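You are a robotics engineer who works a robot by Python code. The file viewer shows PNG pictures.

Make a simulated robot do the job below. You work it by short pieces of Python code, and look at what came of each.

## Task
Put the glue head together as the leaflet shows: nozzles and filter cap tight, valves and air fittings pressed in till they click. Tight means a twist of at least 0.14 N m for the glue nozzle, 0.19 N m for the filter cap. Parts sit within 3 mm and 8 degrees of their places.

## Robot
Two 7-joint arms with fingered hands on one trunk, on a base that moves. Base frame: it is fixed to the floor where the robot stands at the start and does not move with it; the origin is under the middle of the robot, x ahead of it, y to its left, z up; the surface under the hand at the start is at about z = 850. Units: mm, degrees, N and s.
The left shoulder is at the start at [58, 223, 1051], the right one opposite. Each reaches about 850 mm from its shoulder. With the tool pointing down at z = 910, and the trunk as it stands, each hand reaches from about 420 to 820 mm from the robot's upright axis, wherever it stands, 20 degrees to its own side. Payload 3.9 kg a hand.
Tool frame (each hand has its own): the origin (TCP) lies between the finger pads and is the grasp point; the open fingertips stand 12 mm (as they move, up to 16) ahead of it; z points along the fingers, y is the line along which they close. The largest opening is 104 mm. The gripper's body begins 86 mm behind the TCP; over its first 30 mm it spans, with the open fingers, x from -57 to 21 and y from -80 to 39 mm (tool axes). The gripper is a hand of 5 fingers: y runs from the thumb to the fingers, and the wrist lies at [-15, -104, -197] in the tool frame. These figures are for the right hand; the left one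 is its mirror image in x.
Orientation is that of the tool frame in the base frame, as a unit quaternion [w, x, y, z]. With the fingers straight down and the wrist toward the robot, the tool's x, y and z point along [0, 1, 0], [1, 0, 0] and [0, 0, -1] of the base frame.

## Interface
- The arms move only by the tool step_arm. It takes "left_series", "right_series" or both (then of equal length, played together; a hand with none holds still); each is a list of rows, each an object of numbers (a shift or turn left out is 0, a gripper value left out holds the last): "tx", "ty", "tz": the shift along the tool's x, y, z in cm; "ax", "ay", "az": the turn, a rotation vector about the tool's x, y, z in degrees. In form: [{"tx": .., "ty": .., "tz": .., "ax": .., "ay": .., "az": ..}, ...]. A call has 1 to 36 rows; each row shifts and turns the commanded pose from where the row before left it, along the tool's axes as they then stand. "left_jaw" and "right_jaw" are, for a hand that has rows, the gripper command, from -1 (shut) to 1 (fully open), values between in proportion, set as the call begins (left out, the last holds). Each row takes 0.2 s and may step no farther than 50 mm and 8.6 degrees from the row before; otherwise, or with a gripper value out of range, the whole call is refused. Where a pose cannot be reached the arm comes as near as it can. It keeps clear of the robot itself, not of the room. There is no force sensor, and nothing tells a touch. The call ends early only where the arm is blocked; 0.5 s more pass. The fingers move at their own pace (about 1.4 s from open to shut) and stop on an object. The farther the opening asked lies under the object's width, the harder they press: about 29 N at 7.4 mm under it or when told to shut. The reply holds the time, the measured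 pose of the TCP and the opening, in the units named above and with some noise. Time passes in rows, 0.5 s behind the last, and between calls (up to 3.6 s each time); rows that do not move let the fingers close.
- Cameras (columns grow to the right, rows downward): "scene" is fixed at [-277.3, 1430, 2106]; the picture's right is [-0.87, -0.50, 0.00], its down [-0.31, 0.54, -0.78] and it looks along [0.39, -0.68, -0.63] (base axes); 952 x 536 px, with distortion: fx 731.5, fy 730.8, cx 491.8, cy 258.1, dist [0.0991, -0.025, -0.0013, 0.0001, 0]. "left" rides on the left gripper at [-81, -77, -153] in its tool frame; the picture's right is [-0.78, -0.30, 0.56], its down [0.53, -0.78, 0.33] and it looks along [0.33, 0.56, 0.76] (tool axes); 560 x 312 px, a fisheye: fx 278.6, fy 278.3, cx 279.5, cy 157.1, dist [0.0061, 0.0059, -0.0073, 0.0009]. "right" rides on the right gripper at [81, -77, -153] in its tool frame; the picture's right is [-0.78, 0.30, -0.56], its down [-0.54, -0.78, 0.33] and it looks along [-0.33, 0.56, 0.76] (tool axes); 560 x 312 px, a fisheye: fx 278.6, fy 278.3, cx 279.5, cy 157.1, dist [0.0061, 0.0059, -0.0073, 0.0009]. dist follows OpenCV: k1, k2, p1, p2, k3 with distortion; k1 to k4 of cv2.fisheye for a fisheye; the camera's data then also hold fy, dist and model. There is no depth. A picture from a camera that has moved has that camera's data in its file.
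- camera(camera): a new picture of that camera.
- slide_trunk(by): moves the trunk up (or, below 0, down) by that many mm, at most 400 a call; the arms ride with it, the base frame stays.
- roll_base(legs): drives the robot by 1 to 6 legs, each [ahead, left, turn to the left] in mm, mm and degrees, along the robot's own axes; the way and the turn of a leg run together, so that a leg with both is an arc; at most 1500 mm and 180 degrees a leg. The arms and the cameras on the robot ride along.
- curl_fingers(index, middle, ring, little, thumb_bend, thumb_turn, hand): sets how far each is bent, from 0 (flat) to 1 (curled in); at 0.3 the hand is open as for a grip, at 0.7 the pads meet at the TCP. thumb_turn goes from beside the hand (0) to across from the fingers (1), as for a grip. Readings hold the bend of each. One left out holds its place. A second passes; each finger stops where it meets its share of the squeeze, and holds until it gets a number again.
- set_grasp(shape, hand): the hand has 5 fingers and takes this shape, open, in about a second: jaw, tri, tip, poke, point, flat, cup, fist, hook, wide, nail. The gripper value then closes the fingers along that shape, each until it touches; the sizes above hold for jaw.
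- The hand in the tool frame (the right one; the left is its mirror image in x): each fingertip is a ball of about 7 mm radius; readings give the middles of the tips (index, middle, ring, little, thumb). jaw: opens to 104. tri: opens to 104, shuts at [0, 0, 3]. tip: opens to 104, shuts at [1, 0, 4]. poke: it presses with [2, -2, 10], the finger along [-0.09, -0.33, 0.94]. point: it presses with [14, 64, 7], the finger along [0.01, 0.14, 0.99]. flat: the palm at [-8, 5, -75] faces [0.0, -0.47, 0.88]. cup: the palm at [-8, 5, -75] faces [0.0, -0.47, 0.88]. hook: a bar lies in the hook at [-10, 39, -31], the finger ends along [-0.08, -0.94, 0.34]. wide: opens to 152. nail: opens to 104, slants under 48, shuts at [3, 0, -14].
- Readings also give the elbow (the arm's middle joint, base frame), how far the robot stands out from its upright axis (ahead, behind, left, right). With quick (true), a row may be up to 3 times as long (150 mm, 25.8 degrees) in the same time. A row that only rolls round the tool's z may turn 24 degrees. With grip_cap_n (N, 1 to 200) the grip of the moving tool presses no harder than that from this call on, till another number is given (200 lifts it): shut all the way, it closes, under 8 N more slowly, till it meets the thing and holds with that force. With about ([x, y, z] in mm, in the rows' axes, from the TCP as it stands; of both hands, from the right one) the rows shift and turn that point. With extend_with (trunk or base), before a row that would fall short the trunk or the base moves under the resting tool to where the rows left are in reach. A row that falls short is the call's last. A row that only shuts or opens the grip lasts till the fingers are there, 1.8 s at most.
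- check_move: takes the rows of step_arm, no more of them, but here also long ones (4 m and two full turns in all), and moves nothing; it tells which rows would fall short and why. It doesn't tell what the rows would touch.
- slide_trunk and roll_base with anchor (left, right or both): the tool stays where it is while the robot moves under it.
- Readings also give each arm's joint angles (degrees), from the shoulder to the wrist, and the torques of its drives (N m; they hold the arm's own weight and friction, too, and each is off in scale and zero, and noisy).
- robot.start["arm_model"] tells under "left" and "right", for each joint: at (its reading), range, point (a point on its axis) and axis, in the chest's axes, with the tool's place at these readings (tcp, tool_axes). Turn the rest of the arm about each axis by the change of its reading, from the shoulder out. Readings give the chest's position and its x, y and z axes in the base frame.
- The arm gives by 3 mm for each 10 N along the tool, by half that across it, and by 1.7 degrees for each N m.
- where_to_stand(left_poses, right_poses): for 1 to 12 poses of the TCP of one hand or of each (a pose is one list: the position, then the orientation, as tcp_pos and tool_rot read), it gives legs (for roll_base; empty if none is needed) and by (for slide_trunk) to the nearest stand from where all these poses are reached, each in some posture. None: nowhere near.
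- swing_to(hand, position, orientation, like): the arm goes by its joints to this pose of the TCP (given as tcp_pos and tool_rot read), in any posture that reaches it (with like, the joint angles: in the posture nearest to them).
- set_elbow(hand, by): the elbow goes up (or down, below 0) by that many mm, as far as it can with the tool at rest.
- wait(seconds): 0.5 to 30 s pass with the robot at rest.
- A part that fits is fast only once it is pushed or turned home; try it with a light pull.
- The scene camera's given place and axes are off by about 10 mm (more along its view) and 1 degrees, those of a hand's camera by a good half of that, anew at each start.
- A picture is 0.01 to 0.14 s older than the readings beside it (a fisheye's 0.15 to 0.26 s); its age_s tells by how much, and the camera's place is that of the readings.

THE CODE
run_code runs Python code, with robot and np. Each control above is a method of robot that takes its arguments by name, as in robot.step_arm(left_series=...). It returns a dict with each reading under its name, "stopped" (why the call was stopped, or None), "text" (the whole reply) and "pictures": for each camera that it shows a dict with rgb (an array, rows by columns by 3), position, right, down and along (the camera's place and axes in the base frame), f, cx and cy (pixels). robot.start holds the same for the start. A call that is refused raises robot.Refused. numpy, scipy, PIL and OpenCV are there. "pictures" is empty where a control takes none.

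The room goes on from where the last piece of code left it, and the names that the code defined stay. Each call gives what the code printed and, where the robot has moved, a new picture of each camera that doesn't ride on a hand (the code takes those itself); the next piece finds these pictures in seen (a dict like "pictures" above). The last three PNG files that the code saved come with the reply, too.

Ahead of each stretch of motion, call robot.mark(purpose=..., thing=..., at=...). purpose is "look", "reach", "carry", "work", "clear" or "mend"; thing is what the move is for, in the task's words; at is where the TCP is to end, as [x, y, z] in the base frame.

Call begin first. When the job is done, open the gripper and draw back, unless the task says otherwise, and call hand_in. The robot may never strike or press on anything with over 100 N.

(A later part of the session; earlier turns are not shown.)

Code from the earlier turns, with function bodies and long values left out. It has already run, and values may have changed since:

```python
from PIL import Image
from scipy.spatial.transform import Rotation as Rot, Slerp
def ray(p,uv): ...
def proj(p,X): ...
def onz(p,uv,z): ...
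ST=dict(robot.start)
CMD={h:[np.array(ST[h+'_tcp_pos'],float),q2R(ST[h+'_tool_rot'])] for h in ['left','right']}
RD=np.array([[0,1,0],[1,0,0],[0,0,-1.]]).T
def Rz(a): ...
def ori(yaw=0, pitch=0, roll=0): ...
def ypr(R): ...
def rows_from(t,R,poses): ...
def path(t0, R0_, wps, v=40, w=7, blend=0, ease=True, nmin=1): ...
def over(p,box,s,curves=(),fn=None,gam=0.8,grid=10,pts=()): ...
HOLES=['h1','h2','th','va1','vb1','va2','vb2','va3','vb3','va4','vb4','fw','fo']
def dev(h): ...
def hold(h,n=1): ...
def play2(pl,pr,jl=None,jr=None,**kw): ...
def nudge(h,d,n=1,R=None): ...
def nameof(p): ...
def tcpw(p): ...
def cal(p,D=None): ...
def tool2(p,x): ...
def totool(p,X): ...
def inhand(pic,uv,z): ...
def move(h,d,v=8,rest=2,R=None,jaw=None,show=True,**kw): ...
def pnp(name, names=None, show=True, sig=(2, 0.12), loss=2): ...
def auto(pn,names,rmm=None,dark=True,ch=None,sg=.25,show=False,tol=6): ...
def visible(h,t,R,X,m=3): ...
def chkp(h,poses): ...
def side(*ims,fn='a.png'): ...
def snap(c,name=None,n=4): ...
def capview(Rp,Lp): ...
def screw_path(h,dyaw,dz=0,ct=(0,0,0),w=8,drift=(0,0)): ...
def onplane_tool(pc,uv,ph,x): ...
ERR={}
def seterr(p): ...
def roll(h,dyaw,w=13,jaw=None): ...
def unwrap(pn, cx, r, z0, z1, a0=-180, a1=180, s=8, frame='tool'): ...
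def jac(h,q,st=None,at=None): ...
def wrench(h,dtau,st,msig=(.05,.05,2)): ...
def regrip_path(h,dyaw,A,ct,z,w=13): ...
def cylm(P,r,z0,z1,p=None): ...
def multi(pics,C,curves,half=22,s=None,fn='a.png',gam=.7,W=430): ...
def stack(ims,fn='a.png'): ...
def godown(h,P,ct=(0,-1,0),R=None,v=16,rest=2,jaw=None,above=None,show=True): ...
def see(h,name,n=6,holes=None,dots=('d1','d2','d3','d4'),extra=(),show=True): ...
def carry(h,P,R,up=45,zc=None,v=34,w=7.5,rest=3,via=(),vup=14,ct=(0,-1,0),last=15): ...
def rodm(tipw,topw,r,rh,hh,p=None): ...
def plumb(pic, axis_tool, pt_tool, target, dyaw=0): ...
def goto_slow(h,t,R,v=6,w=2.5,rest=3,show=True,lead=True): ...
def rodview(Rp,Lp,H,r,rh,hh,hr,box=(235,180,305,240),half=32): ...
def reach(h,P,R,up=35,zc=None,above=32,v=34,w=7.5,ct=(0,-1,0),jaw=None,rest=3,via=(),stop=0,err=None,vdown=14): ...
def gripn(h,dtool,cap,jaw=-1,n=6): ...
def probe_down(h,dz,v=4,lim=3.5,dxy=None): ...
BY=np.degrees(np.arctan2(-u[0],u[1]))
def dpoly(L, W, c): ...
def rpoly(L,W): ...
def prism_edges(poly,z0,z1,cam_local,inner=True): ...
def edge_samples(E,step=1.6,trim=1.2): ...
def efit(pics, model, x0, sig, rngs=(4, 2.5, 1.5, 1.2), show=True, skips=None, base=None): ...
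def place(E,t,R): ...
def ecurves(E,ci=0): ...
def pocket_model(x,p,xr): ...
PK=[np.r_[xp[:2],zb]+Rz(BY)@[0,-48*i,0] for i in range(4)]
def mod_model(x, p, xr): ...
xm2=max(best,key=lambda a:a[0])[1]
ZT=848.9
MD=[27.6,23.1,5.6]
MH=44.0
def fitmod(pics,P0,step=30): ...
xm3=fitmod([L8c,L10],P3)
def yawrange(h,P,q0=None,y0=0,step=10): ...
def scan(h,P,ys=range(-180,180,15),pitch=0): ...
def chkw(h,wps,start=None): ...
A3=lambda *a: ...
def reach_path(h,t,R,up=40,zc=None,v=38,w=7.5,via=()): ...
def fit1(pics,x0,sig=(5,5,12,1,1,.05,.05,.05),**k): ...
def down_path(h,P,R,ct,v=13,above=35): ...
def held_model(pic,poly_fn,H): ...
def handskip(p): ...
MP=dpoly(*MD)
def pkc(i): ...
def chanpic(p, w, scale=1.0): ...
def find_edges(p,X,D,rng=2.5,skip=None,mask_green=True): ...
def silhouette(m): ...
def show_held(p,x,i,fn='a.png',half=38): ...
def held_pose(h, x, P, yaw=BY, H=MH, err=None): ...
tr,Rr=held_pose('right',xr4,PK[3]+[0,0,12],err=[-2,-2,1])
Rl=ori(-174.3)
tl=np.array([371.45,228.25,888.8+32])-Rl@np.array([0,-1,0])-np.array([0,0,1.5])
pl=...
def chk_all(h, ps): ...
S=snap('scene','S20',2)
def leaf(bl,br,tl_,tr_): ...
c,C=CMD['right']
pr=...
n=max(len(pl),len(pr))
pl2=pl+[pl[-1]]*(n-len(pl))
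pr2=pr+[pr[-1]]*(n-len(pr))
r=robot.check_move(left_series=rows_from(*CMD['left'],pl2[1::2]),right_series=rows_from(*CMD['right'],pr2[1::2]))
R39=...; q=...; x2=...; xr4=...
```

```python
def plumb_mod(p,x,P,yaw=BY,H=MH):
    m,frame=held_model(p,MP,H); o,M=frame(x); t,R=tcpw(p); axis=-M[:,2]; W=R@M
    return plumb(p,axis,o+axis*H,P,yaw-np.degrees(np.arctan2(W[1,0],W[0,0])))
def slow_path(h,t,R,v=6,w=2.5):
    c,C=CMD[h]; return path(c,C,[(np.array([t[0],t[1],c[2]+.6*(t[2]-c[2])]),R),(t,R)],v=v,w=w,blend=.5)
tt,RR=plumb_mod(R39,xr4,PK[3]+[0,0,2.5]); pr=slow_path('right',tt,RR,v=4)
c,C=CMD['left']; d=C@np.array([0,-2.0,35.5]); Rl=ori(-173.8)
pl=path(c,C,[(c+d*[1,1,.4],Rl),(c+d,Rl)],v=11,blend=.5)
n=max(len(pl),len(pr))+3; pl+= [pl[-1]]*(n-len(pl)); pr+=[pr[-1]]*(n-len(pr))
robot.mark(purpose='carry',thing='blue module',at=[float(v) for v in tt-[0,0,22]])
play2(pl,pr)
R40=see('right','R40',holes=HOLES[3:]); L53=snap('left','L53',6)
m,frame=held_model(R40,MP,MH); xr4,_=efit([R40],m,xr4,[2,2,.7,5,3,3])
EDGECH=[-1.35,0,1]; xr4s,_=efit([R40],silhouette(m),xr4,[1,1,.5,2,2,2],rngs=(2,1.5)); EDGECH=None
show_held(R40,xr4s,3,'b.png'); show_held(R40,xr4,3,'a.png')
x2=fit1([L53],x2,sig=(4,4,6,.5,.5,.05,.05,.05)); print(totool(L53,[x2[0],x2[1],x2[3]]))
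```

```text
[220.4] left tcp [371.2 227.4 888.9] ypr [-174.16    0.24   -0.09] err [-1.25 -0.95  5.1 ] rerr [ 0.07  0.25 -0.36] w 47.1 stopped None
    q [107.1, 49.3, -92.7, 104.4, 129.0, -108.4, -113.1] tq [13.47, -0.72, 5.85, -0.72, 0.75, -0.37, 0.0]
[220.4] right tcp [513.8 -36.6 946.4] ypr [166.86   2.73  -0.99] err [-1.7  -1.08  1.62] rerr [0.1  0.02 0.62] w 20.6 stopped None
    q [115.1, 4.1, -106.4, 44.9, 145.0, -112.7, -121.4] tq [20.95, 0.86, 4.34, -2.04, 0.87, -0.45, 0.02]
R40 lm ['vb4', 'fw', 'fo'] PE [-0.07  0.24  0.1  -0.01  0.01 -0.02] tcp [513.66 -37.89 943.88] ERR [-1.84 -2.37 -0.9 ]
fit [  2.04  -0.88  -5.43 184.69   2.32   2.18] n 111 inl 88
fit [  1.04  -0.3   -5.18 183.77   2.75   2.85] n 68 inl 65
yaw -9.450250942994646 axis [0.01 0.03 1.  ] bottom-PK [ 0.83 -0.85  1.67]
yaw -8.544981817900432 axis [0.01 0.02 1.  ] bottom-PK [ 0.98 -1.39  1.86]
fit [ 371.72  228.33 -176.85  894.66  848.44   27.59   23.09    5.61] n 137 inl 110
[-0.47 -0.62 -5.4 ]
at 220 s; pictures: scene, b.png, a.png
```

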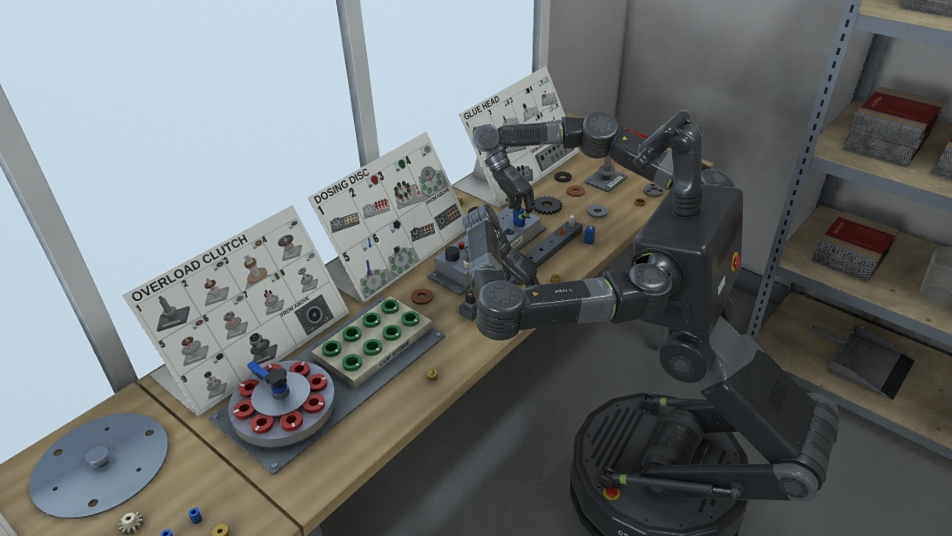

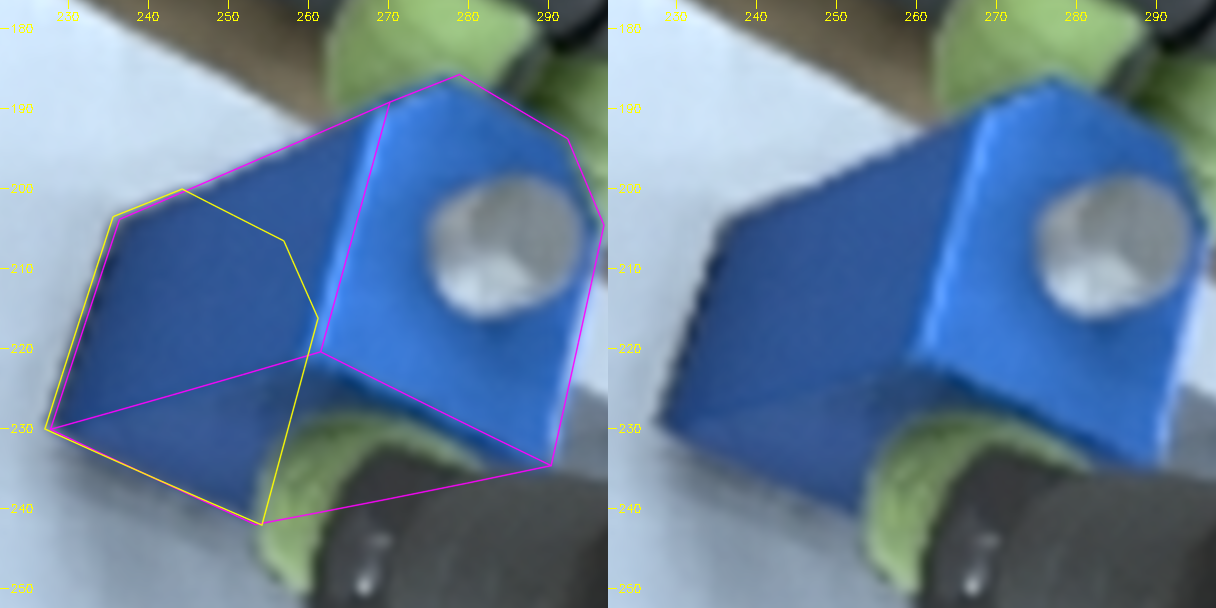

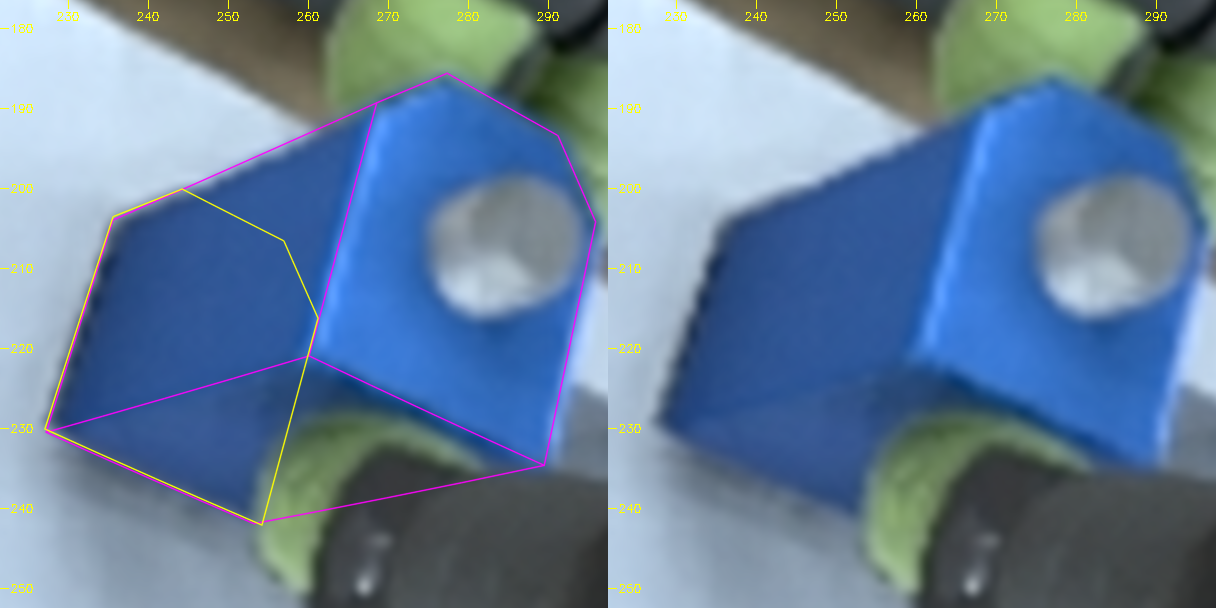

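```python
tq00=np.array(ST['right_joint torques'])
ok=probe_down('right',6,v=3,dxy=(-0.95,0.35))
R41=see('right','R41',holes=HOLES[3:]); show_held(R41,xr4,3,'a.png')
```

```text
[221.9] down 6 F [ 0.37 -0.26  0.02] derr [ 0.07 -1.08  1.26] w 20.6
R41 lm ['vb4', 'fw', 'fo'] PE [ 0.15  0.5  -1.02 -0.01  0.01 -0.01] tcp [513.   -37.89 939.29] ERR [-1.55 -2.72  0.51]
yaw -8.551463549811038 axis [0.01 0.02 1.  ] bottom-PK [ 0.38 -1.46 -2.73]
at 222 s; pictures: scene, a.png
```

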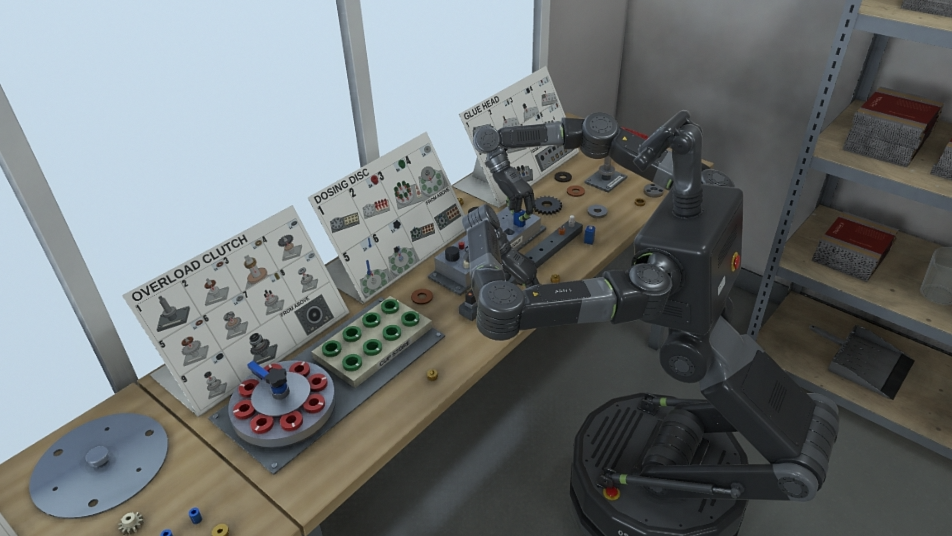

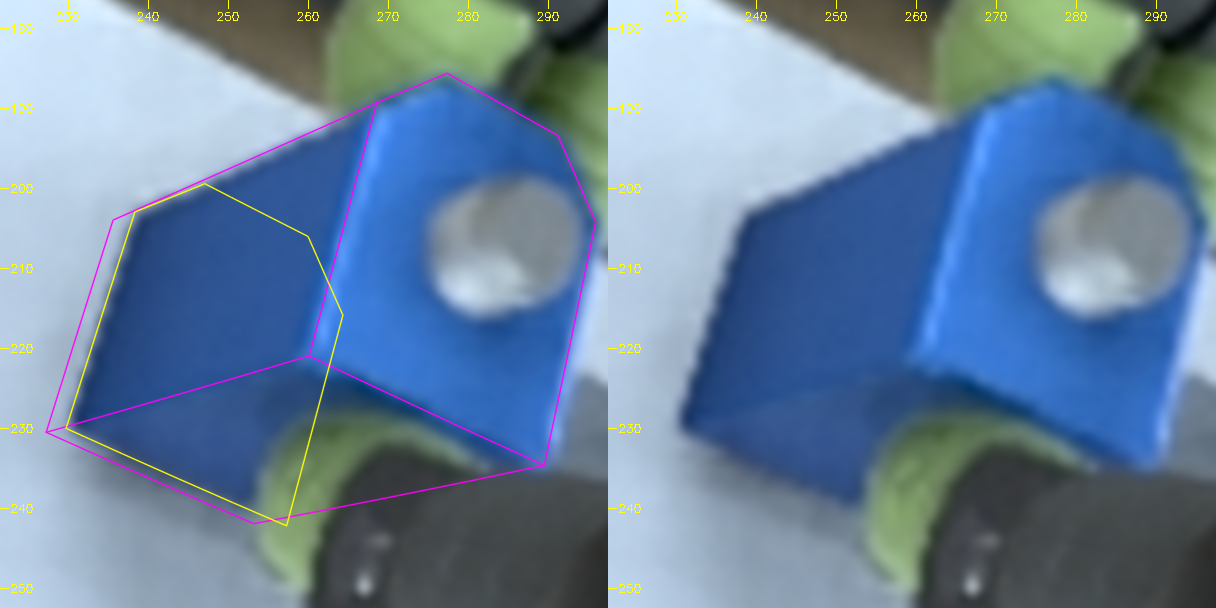

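```python
for dz in (15,4):
    ok=probe_down('right',dz,v=5,lim=3.5)
    if not ok: break
print(wrench('right',np.array(ST['right_joint torques'])-tq00,ST)[0])
R42=see('right','R42',holes=HOLES[3:]); show_held(R42,xr4,3,'a.png')
```

```text
[223.3] down 15 F [ 0.44  0.   -1.14] derr [ 0.03  1.01 -1.06] w 19.8
[223.9] down 4 F [-0.47 -0.69 -2.37] derr [-0.92  0.22  2.  ] w 20.1
[ 0.34 -0.95 -3.5   0.01  0.01  0.03]
R42 lm ['vb4', 'fw', 'fo'] PE [ 0.3   0.11 -1.53 -0.    0.01 -0.01] tcp [512.37 -37.41 920.86] ERR [-2.18 -2.24  1.08]
yaw -8.55715525029643 axis [0.01 0.02 1.  ] bottom-PK [ -0.28  -0.97 -21.16]
at 224 s; pictures: scene, a.png
```

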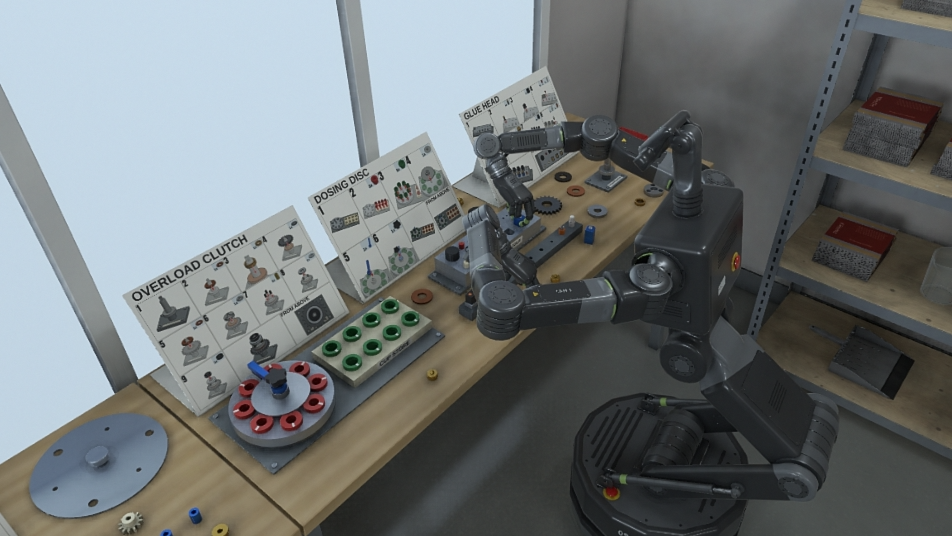

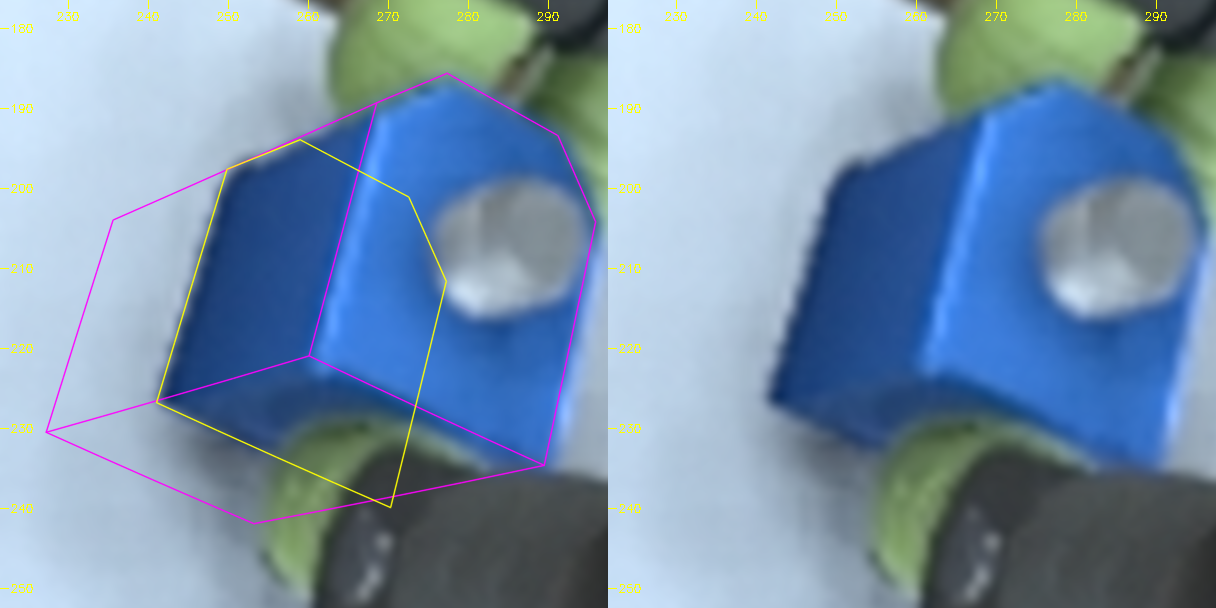

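```python
robot.mark(purpose='clear',thing='blue module',at=[float(v) for v in CMD['right'][0]+[0,0,50]])
pr=nudge('right',[0,0,1.5],1)*3; pl=hold('left',3)
play2(pl,pr,jl=-1,jr=-0.08,grip_cap_n=12)
print(ST['left_fingertips'])
R43=see('right','R43',holes=HOLES[3:]); L54=snap('left','L54',6)
def seated(p,i,base=5):
    xs=[PK[i][0],PK[i][1],BY,927,903.4]+MD
    xs,_=efit([p],mod_model,xs,[.4,.4,1.5,3,.01,.05,.05,.05]); q=cal(p); uv=proj(q,PK[i]+[0,0,15])[0]
    return over(q,(uv[0]-40,uv[1]-40,uv[0]+40,uv[1]+40),base,ecurves(mod_model(xs,q,xs)))
b=seated(R43,3)
def fit_held(p,yawm,x0=(0,-1,-5)):
    m,frame=held_model(p,MP,MH); t,R=tcpw(p); Mx=RD@R.T@Rz(yawm)
    x,_=efit([p],m,list(x0)+[np.degrees(np.arctan2(Mx[1,0],Mx[0,0])),0,0],[2,2,.7,5,3,3])
    q=cal(p); uv=proj(q,tool2(p,[0,0,18]))[0]
    return x,over(q,(uv[0]-40,uv[1]-40,uv[0]+40,uv[1]+40),5,ecurves(m(x,q,x)))
xl2,a=fit_held(L54,-174.3)
print(xm3)
x3=fit1([R39,R42,R43],[339,-130,95],sig=(5,5,12,.5,.5,.05,.05,.05))
q=cal(R43); uv=proj(q,[x3[0],x3[1],875])[0]
c=over(q,(uv[0]-25,uv[1]-25,uv[0]+25,uv[1]+25),8,ecurves(mod_model(x3,q,x3))); d=over(q,(uv[0]-25,uv[1]-25,uv[0]+25,uv[1]+25),8,[])
Image.fromarray(np.vstack([np.hstack([a,b]),np.hstack([c,d])])).save('a.png')
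```

```text
[225.0] left tcp [371.1 227.7 889.1] ypr [-174.16    0.25    0.07] err [-1.35 -0.65  5.3 ] rerr [-0.09  0.24 -0.36] w 21.9 stopped None
    q [107.1, 49.4, -92.7, 104.4, 128.9, -108.5, -113.1] tq [13.62, 0.09, 6.28, -0.67, 0.64, -0.35, -0.04]
[225.0] right tcp [512.3 -35.9 922. ] ypr [166.86   2.65  -1.08] err [-2.25 -0.73  0.72] rerr [ 0.17 -0.07  0.62] w 42.9 stopped None
    q [112.9, 4.9, -106.0, 47.0, 143.2, -110.3, -121.5] tq [20.14, 1.05, 4.25, -2.34, 0.81, -0.45, -0.01]
[[-9.1, 18.3, 3.8], [7.9, 18.8, 4.4], [25.0, -7.4, -55.6], [35.7, -7.9, -61.5], [-0.1, -22.1, 4.2]]
R43 lm ['vb4', 'fw', 'fo'] PE [ 0.43  0.02 -1.99 -0.    0.02 -0.03] tcp [512.84 -37.17 920.28] ERR [-1.71 -2.   -1.  ]
fit [513.09 -40.31  -8.68 927.46 903.4   27.58  23.08   5.62] n 90 inl 79
fit [ 0.08  0.02 -4.79 -0.19  1.29 -1.39] n 107 inl 98
[ 341.28 -131.59 -130.82  892.92  842.99   23.15   23.09   11.41]
fit [ 339.12 -130.64   96.27  893.13  848.9    28.17   23.11    6.43] n 441 inl 393
at 225 s; pictures: scene, a.png
```

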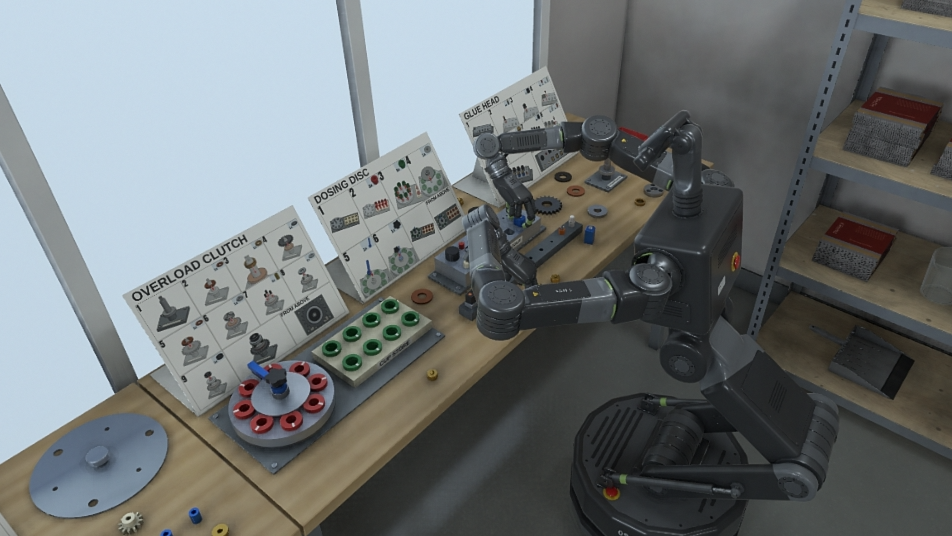

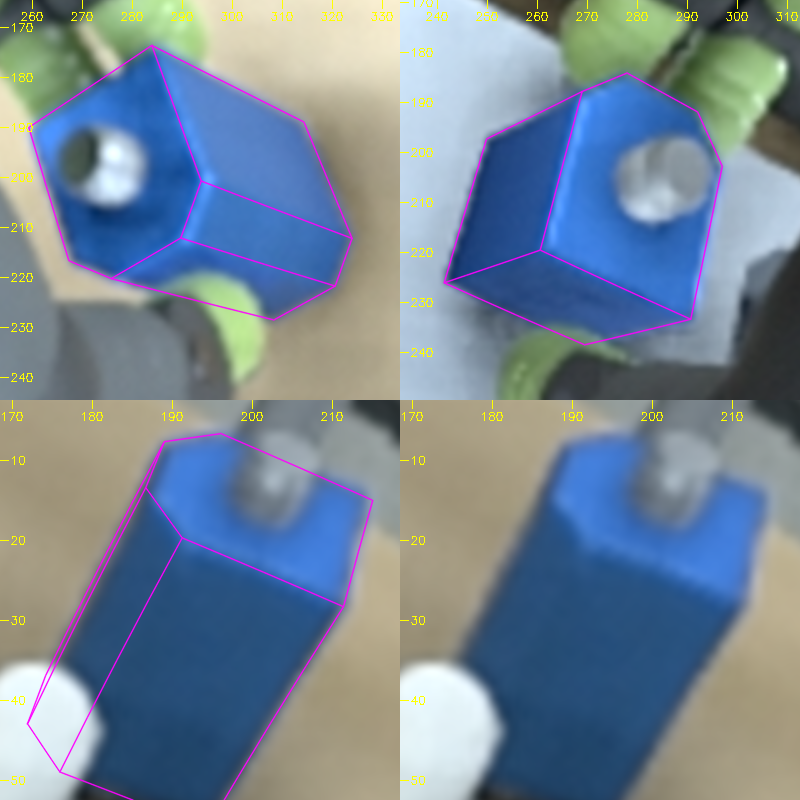

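```python
tl,Rl=held_pose('left',xl2,PK[0]+[0,0,9],err=[-1.2,-1.5,3.5]); print(tl,ypr(Rl))
c,C=CMD['left']
pl=path(c,C,[(c+[0,0,28],C)],v=14,ease=False); pl[0]=(c+(pl[0][0]-c)*.5,C)
pl+=path(*pl[-1],[(np.array([385,220,975.]),ori(-150)),(np.array([460,160,982.]),ori(-80)),(np.r_[tl[:2],975],Rl),(tl,Rl)],v=22,w=7.5,blend=1.5)
c,C=CMD['right']; Rr=ori(96.3); tr=np.array([339.1,-130.6,888.5+32])-Rr@np.array([0,-.5,0])-np.array([-1,-1.5,1])
pr=path(c,C,[(np.array([c[0],c[1],962.]),C),(np.r_[tr[:2],962],Rr),(tr,Rr)],v=20,w=6,blend=1.2)
pr=hold('right',1)+pr
print(len(pl),len(pr))
def both(pl,pr,rest=3,jl=None,jr=None,check=True,**kw):
    n=max(len(pl),len(pr)); pl2=pl+[pl[-1]]*(n-len(pl)); pr2=pr+[pr[-1]]*(n-len(pr))
    if check:
        k=int(np.ceil(n/35)); r=robot.check_move(left_series=rows_from(*CMD['left'],pl2[k-1::k]+[pl2[-1]]),right_series=rows_from(*CMD['right'],pr2[k-1::k]+[pr2[-1]]))
        if not r['text'].startswith('every'): print(r['text']); return False
    play2(pl2+[pl2[-1]]*rest,pr2+[pr2[-1]]*rest,jl,jr,**kw); return not ST['stopped']
robot.mark(purpose='carry',thing='blue module',at=[float(v) for v in tl])
if both(pl,pr):
    L55=see('left','L55',holes=HOLES[3:]); R44=snap('right','R44',6)
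    m,frame=held_model(L55,MP,MH); xl2,_=efit([L55],m,xl2,[2,2,.7,5,3,3]); show_held(L55,xl2,0,'a.png')
    x3=fit1([R44],x3,sig=(4,4,6,.5,.5,.05,.05,.05)); print(totool(R44,[x3[0],x3[1],x3[3]]))
    q=cal(R44); uv=proj(q,[x3[0],x3[1],875])[0]
    over(q,(uv[0]-70,uv[1]-60,uv[0]+70,uv[1]+60),5,ecurves(mod_model(x3,q,x3)),fn='b.png')
    Image.fromarray(np.hstack([L55['rgb'],R44['rgb']])).save('c.png')
```

```text
[536.7  104.07 948.09] [-8.85  1.29  1.39]
27 19
[232.0] left tcp [535.7 101.8 952.6] ypr [-9.03  1.68  1.43] err [-1.   -2.27  4.51] rerr [-0.02 -0.39 -0.18] w 21.7 stopped None
    q [136.5, 34.4, -116.8, 110.3, 79.2, -60.2, 70.6] tq [13.82, -0.87, 6.66, -3.44, -0.58, 0.21, -0.05]
[232.0] right tcp [ 340.2 -131.5  920.8] ypr [96.77  0.32 -0.36] err [ 0.15 -2.9   1.3 ] rerr [ 0.36 -0.32  0.47] w 47.4 stopped None
    q [131.8, 60.0, -112.0, 128.0, 129.0, -54.9, -40.6] tq [10.09, -4.21, 5.82, -2.3, 0.57, 0.61, 0.07]
L55 lm ['vb1', 'va2', 'vb2', 'va3', 'vb3', 'va4', 'vb4', 'fw', 'fo'] PE [ 0.87 -0.61 -1.02 -0.02  0.    0.02] tcp [536.17 101.58 952.02] ERR [-0.53 -2.48  3.93]
fit [-1.18 -1.54 -6.48  0.69  1.31 -0.47] n 119 inl 107
yaw -8.212862184766454 axis [-0.01 -0.01  1.  ] bottom-PK [-0.89 -1.36 11.05]
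fit [ 340.46 -129.63   99.41  893.34  848.83   27.61   24.1     6.07] n 158 inl 151
[-0.82  1.89 27.24]
at 232 s; pictures: scene, a.png, b.png, c.png
```

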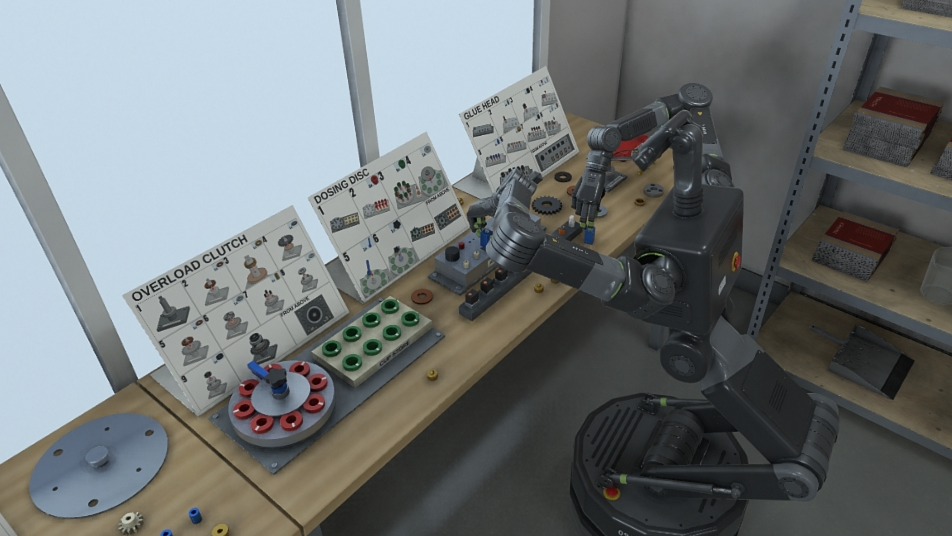

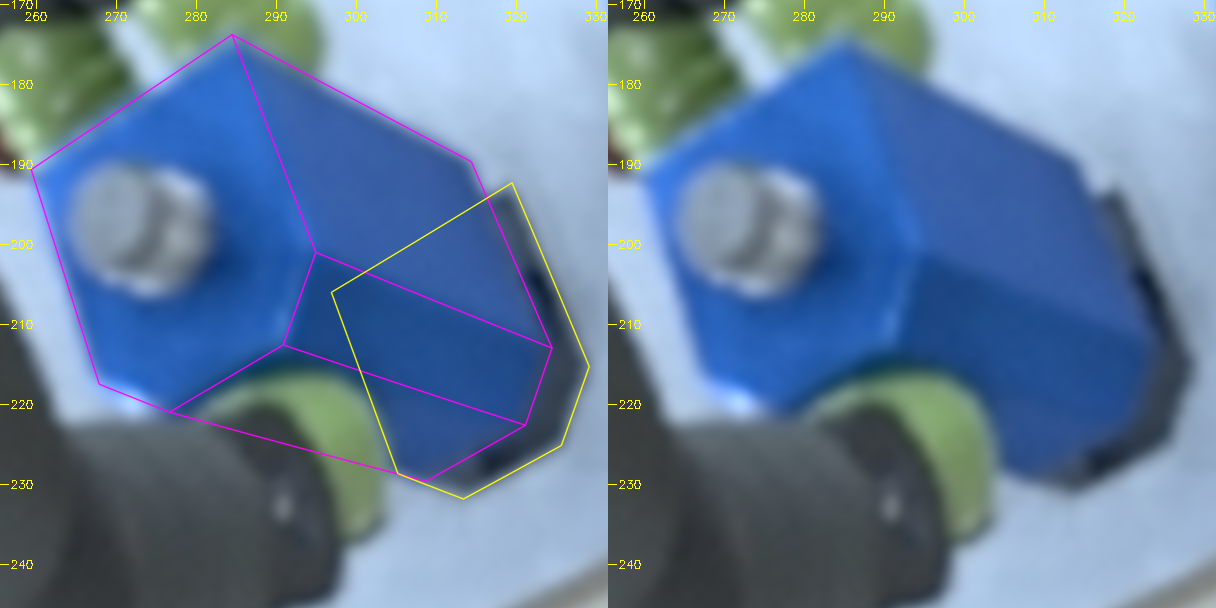

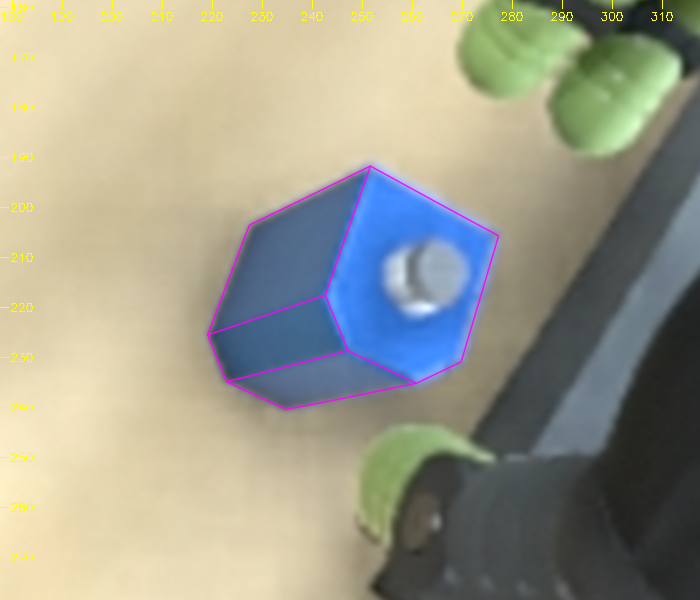

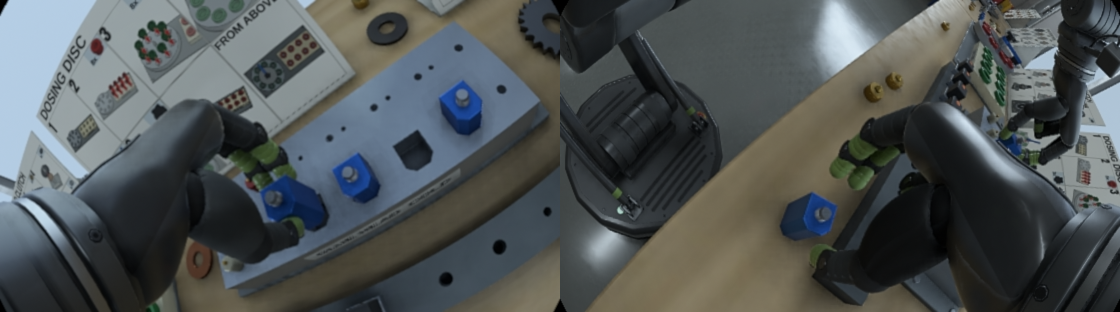

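```python
xl2[2]=-5.4; xl2[0]+=.5; xl2[1]+=.5
xl2,_=efit([L55],m,xl2,[2,2,.1,5,3,3]); show_held(L55,xl2,0,'a.png')
tt,RR=plumb_mod(L55,xl2,PK[0]+[0,0,2.5]); pl=slow_path('left',tt,RR,v=4)
c,C=CMD['right']; d=C@np.array([-0.8,2.4,32.3]); Rr=ori(98.3)
pr=path(c,C,[(c+d*[1,1,.4],Rr),(c+d,Rr)],v=11,blend=.5)
robot.mark(purpose='carry',thing='blue module',at=[float(v) for v in tt-[0,0,23]])
both(pl,pr,check=False)
L56=see('left','L56',holes=HOLES[3:]); R45=snap('right','R45',6)
show_held(L56,xl2,0,'a.png')
x3=fit1([R45],x3,sig=(4,4,6,.5,.5,.05,.05,.05)); print(totool(R45,[x3[0],x3[1],x3[3]]))
```

```text
fit [-0.67 -1.25 -5.42  1.66  6.21 -4.95] n 110 inl 84
yaw -7.392083569135551 axis [0.09 0.05 0.99] bottom-PK [-4.74 -3.7  10.24]
[233.8] left tcp [537.8 106.4 944.5] ypr [-10.92   6.03   5.14] err [-0.14  0.59  3.72] rerr [ 0.14 -0.05 -0.19] w 22.1 stopped None
    q [137.1, 33.9, -119.2, 114.2, 70.7, -59.7, 75.2] tq [13.21, -0.67, 6.54, -3.35, -0.65, 0.07, -0.05]
[233.8] right tcp [ 339.1 -129.6  889.3] ypr [98.83 -0.02 -0.23] err [-1.48 -3.47  2.1 ] rerr [ 0.02 -0.23  0.53] w 47.4 stopped None
    q [127.0, 58.9, -113.5, 128.2, 125.3, -52.2, -43.3] tq [11.34, -2.76, 5.24, -1.43, 0.58, 0.43, 0.05]
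L56 lm ['vb1', 'va2', 'vb2', 'va3', 'vb3', 'va4', 'vb4', 'fw', 'fo'] PE [ 0.55 -0.92 -0.06 -0.04 -0.01  0.02] tcp [537.39 103.92 944.86] ERR [-0.55 -1.89  4.08]
yaw -8.881445348908565 axis [ 0. -0.  1.] bottom-PK [-0.19  0.77  2.66]
fit [ 339.02 -129.12   99.98  893.64  849.04   27.62   23.83    5.63] n 145 inl 135
[ 0.32  0.23 -5.17]
at 234 s; pictures: scene, a.png
```

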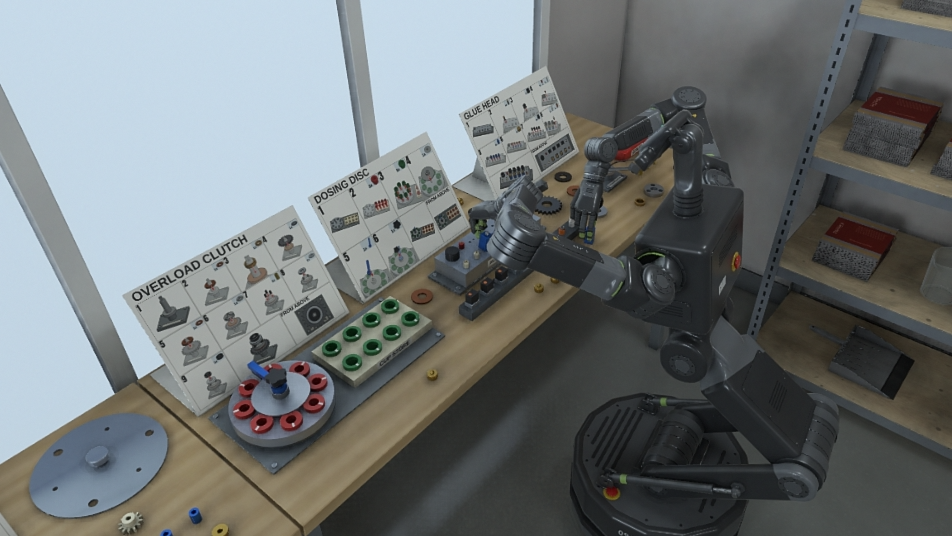

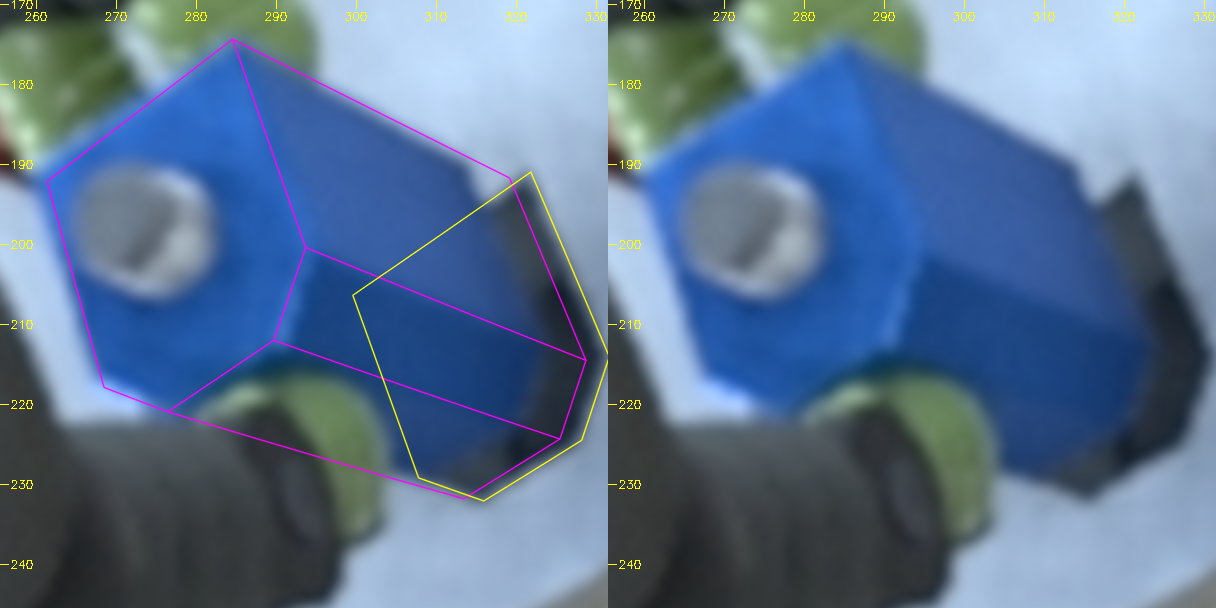

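```python
def refit_held(ps,x,zsig=.3):
    # joint fit in several pictures; pocket rims are excluded by using the blue chroma on the outline
    global EDGECH
    out=[]
    for p in ps:
        m,frame=held_model(p,MP,MH)
        EDGECH=[-1.35,0,1]
        try: xs,_=efit([p],silhouette(m),x,[1,1,zsig,1.5,1.5,1.5],rngs=(2,1.5,1.2))
        finally: EDGECH=None
        xg,_=efit([p],m,xs,[1,1,zsig,1.5,1.5,1.5],rngs=(1.5,1.2))
        out.append((xs,xg))
    return out
x0=np.array([-0.7,-1.0,-5.5,0.5,1.3,-0.6])
o=refit_held([L55,L56],x0)
xl2=0.5*(o[1][0]+o[1][1]); show_held(L56,xl2,0,'a.png'); show_held(L55,xl2,0,'b.png')
```

```text
fit [-0.37 -1.1  -5.55  0.6   0.97 -0.73] n 72 inl 70
fit [-0.84 -1.2  -5.8   0.65  1.39 -0.63] n 119 inl 108
fit [-0.39 -1.26 -5.52  0.45  0.61 -0.21] n 74 inl 73
fit [-1.07 -1.78 -6.3   1.16  0.82 -0.22] n 121 inl 107
yaw -9.962480178639934 axis [-0.1  -0.07  0.99] bottom-PK [4.27 3.53 3.46]
yaw -8.11092764749707 axis [-0.02 -0.02  1.  ] bottom-PK [-0.31 -0.79 10.5 ]
at 234 s; pictures: a.png, b.png
```

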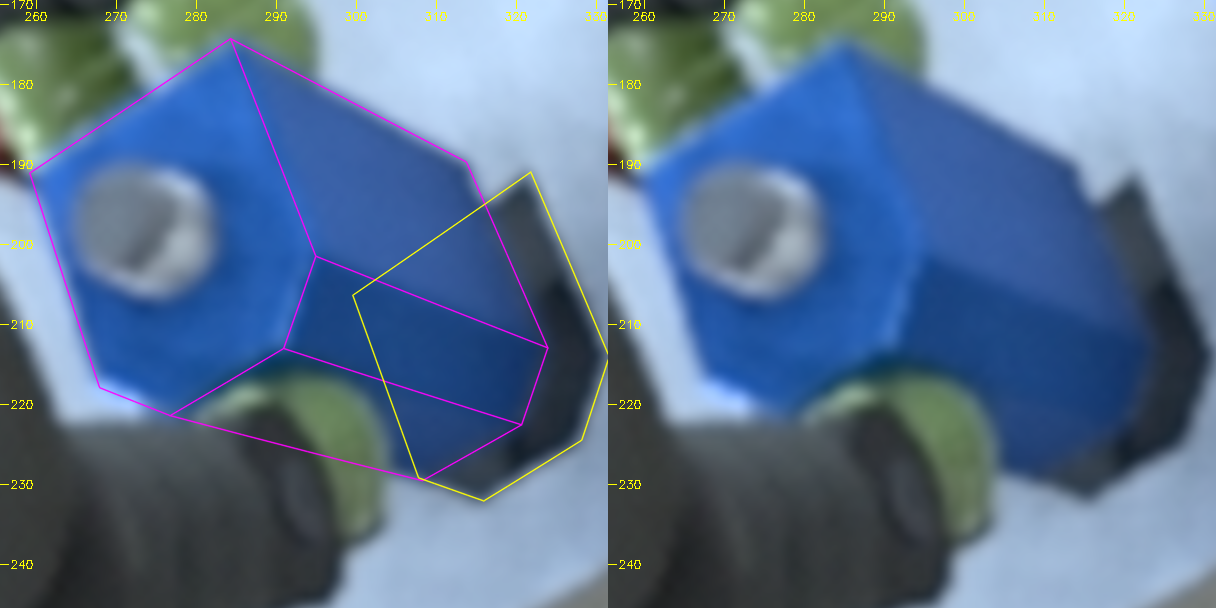

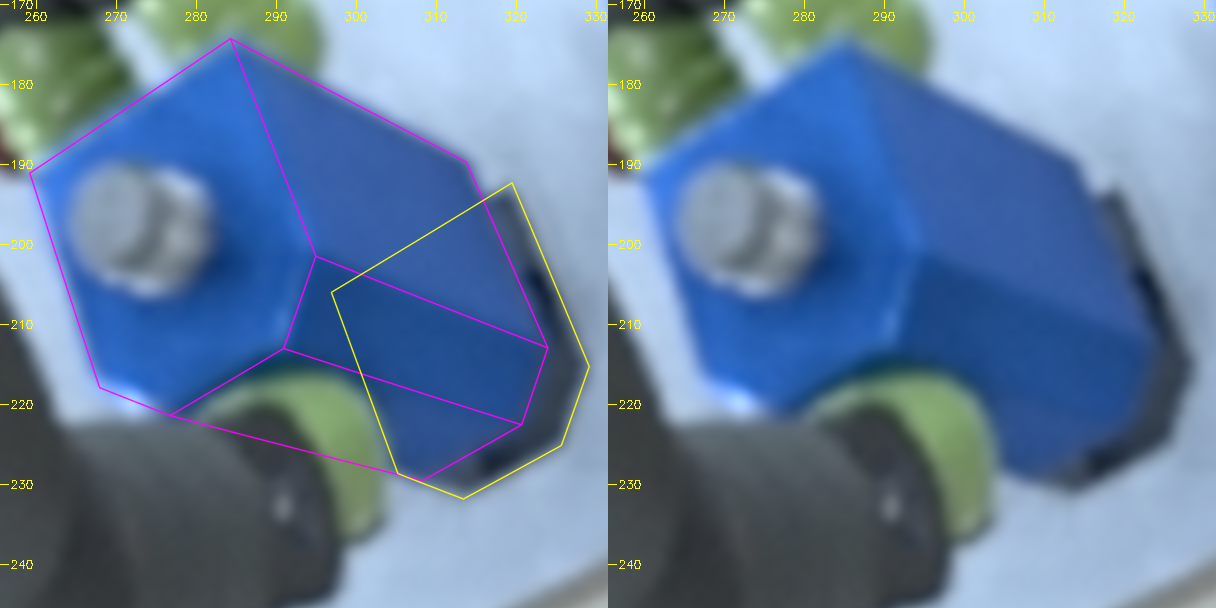

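```python
xl2=np.array([-0.6,-1.3,-5.7,0.6,0.95,-0.45])
tt,RR=plumb_mod(L56,xl2,PK[0]+[0,0,2.5]); print(ypr(RR),tt-CMD['left'][0])
robot.mark(purpose='mend',thing='blue module',at=[float(v) for v in tt])
goto_slow('left',tt,RR,v=4,w=3,lead=False)
L57=see('left','L57',holes=HOLES[3:]); show_held(L57,xl2,0,'a.png')
```

```text
[-9.31  1.05  0.27] [-0.5  -0.96 -0.65]
[235.3] left tcp [536.4 102.1 944.4] ypr [-9.17  1.29  0.1 ] err [-1.04 -2.74  4.27] rerr [-0.2  -0.21  0.14] w 22.1 stopped None
    q [135.7, 35.1, -117.4, 110.6, 78.8, -58.6, 70.8] tq [13.46, -1.42, 6.51, -3.03, -0.63, 0.21, 0.01]
L57 lm ['vb1', 'va2', 'vb2', 'va3', 'vb3', 'va4', 'vb4', 'fw', 'fo'] PE [ 1.11 -0.81  0.12 -0.06  0.01  0.06] tcp [536.47 102.77 944.77] ERR [-0.97 -2.07  4.64]
yaw -8.557701197087578 axis [-0.    0.01  1.  ] bottom-PK [-0.3  -0.5   3.06]
at 235 s; pictures: scene, a.png
```

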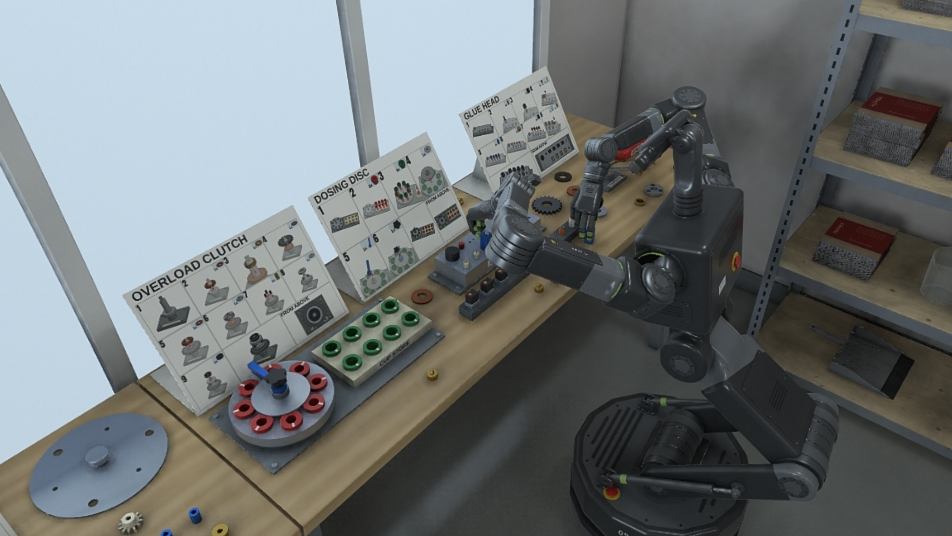

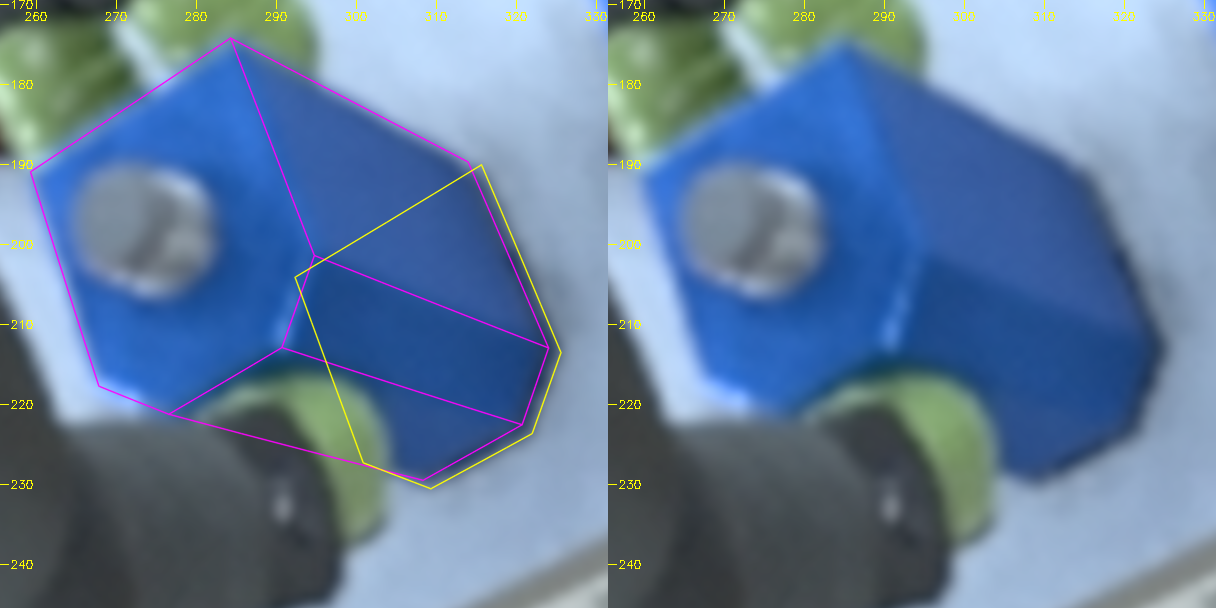

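```python
robot.mark(purpose='carry',thing='blue module',at=[float(v) for v in CMD['left'][0]-[0,0,24]])
tq00=np.array(ST['left_joint torques'])
ok=probe_down('left',7,v=3,dxy=(0.15,0.35))
if ok:
    for dz in (15,3.5):
        ok=probe_down('left',dz,v=5,lim=3.5)
        if not ok: break
print(wrench('left',np.array(ST['left_joint torques'])-tq00,ST)[0])
L58=see('left','L58',holes=HOLES[3:]); show_held(L58,xl2,0,'a.png')
```

```text
[236.7] down 7 F [ 0.21  0.23 -0.06] derr [ 0.77  0.45 -0.59] w 22.1
[238.1] down 15 F [-0.11  0.06  0.61] derr [-0.02  1.03  0.52] w 22.1
[238.6] down 3.5 F [-0.52 -0.1  -3.27] derr [-0.33  0.17  1.39] w 22.1
[-0.43  0.19 -2.72 -0.    0.01 -0.03]
L58 lm ['va2', 'vb2', 'va3', 'vb3', 'va4', 'vb4', 'fw', 'fo'] PE [ 1.28 -1.01  1.51 -0.   -0.01 -0.02] tcp [537.08 103.56 922.28] ERR [-0.51 -1.63  7.65]
yaw -8.553514146736893 axis [-0.    0.01  1.  ] bottom-PK [  0.36   0.34 -19.43]
at 239 s; pictures: scene, a.png
```

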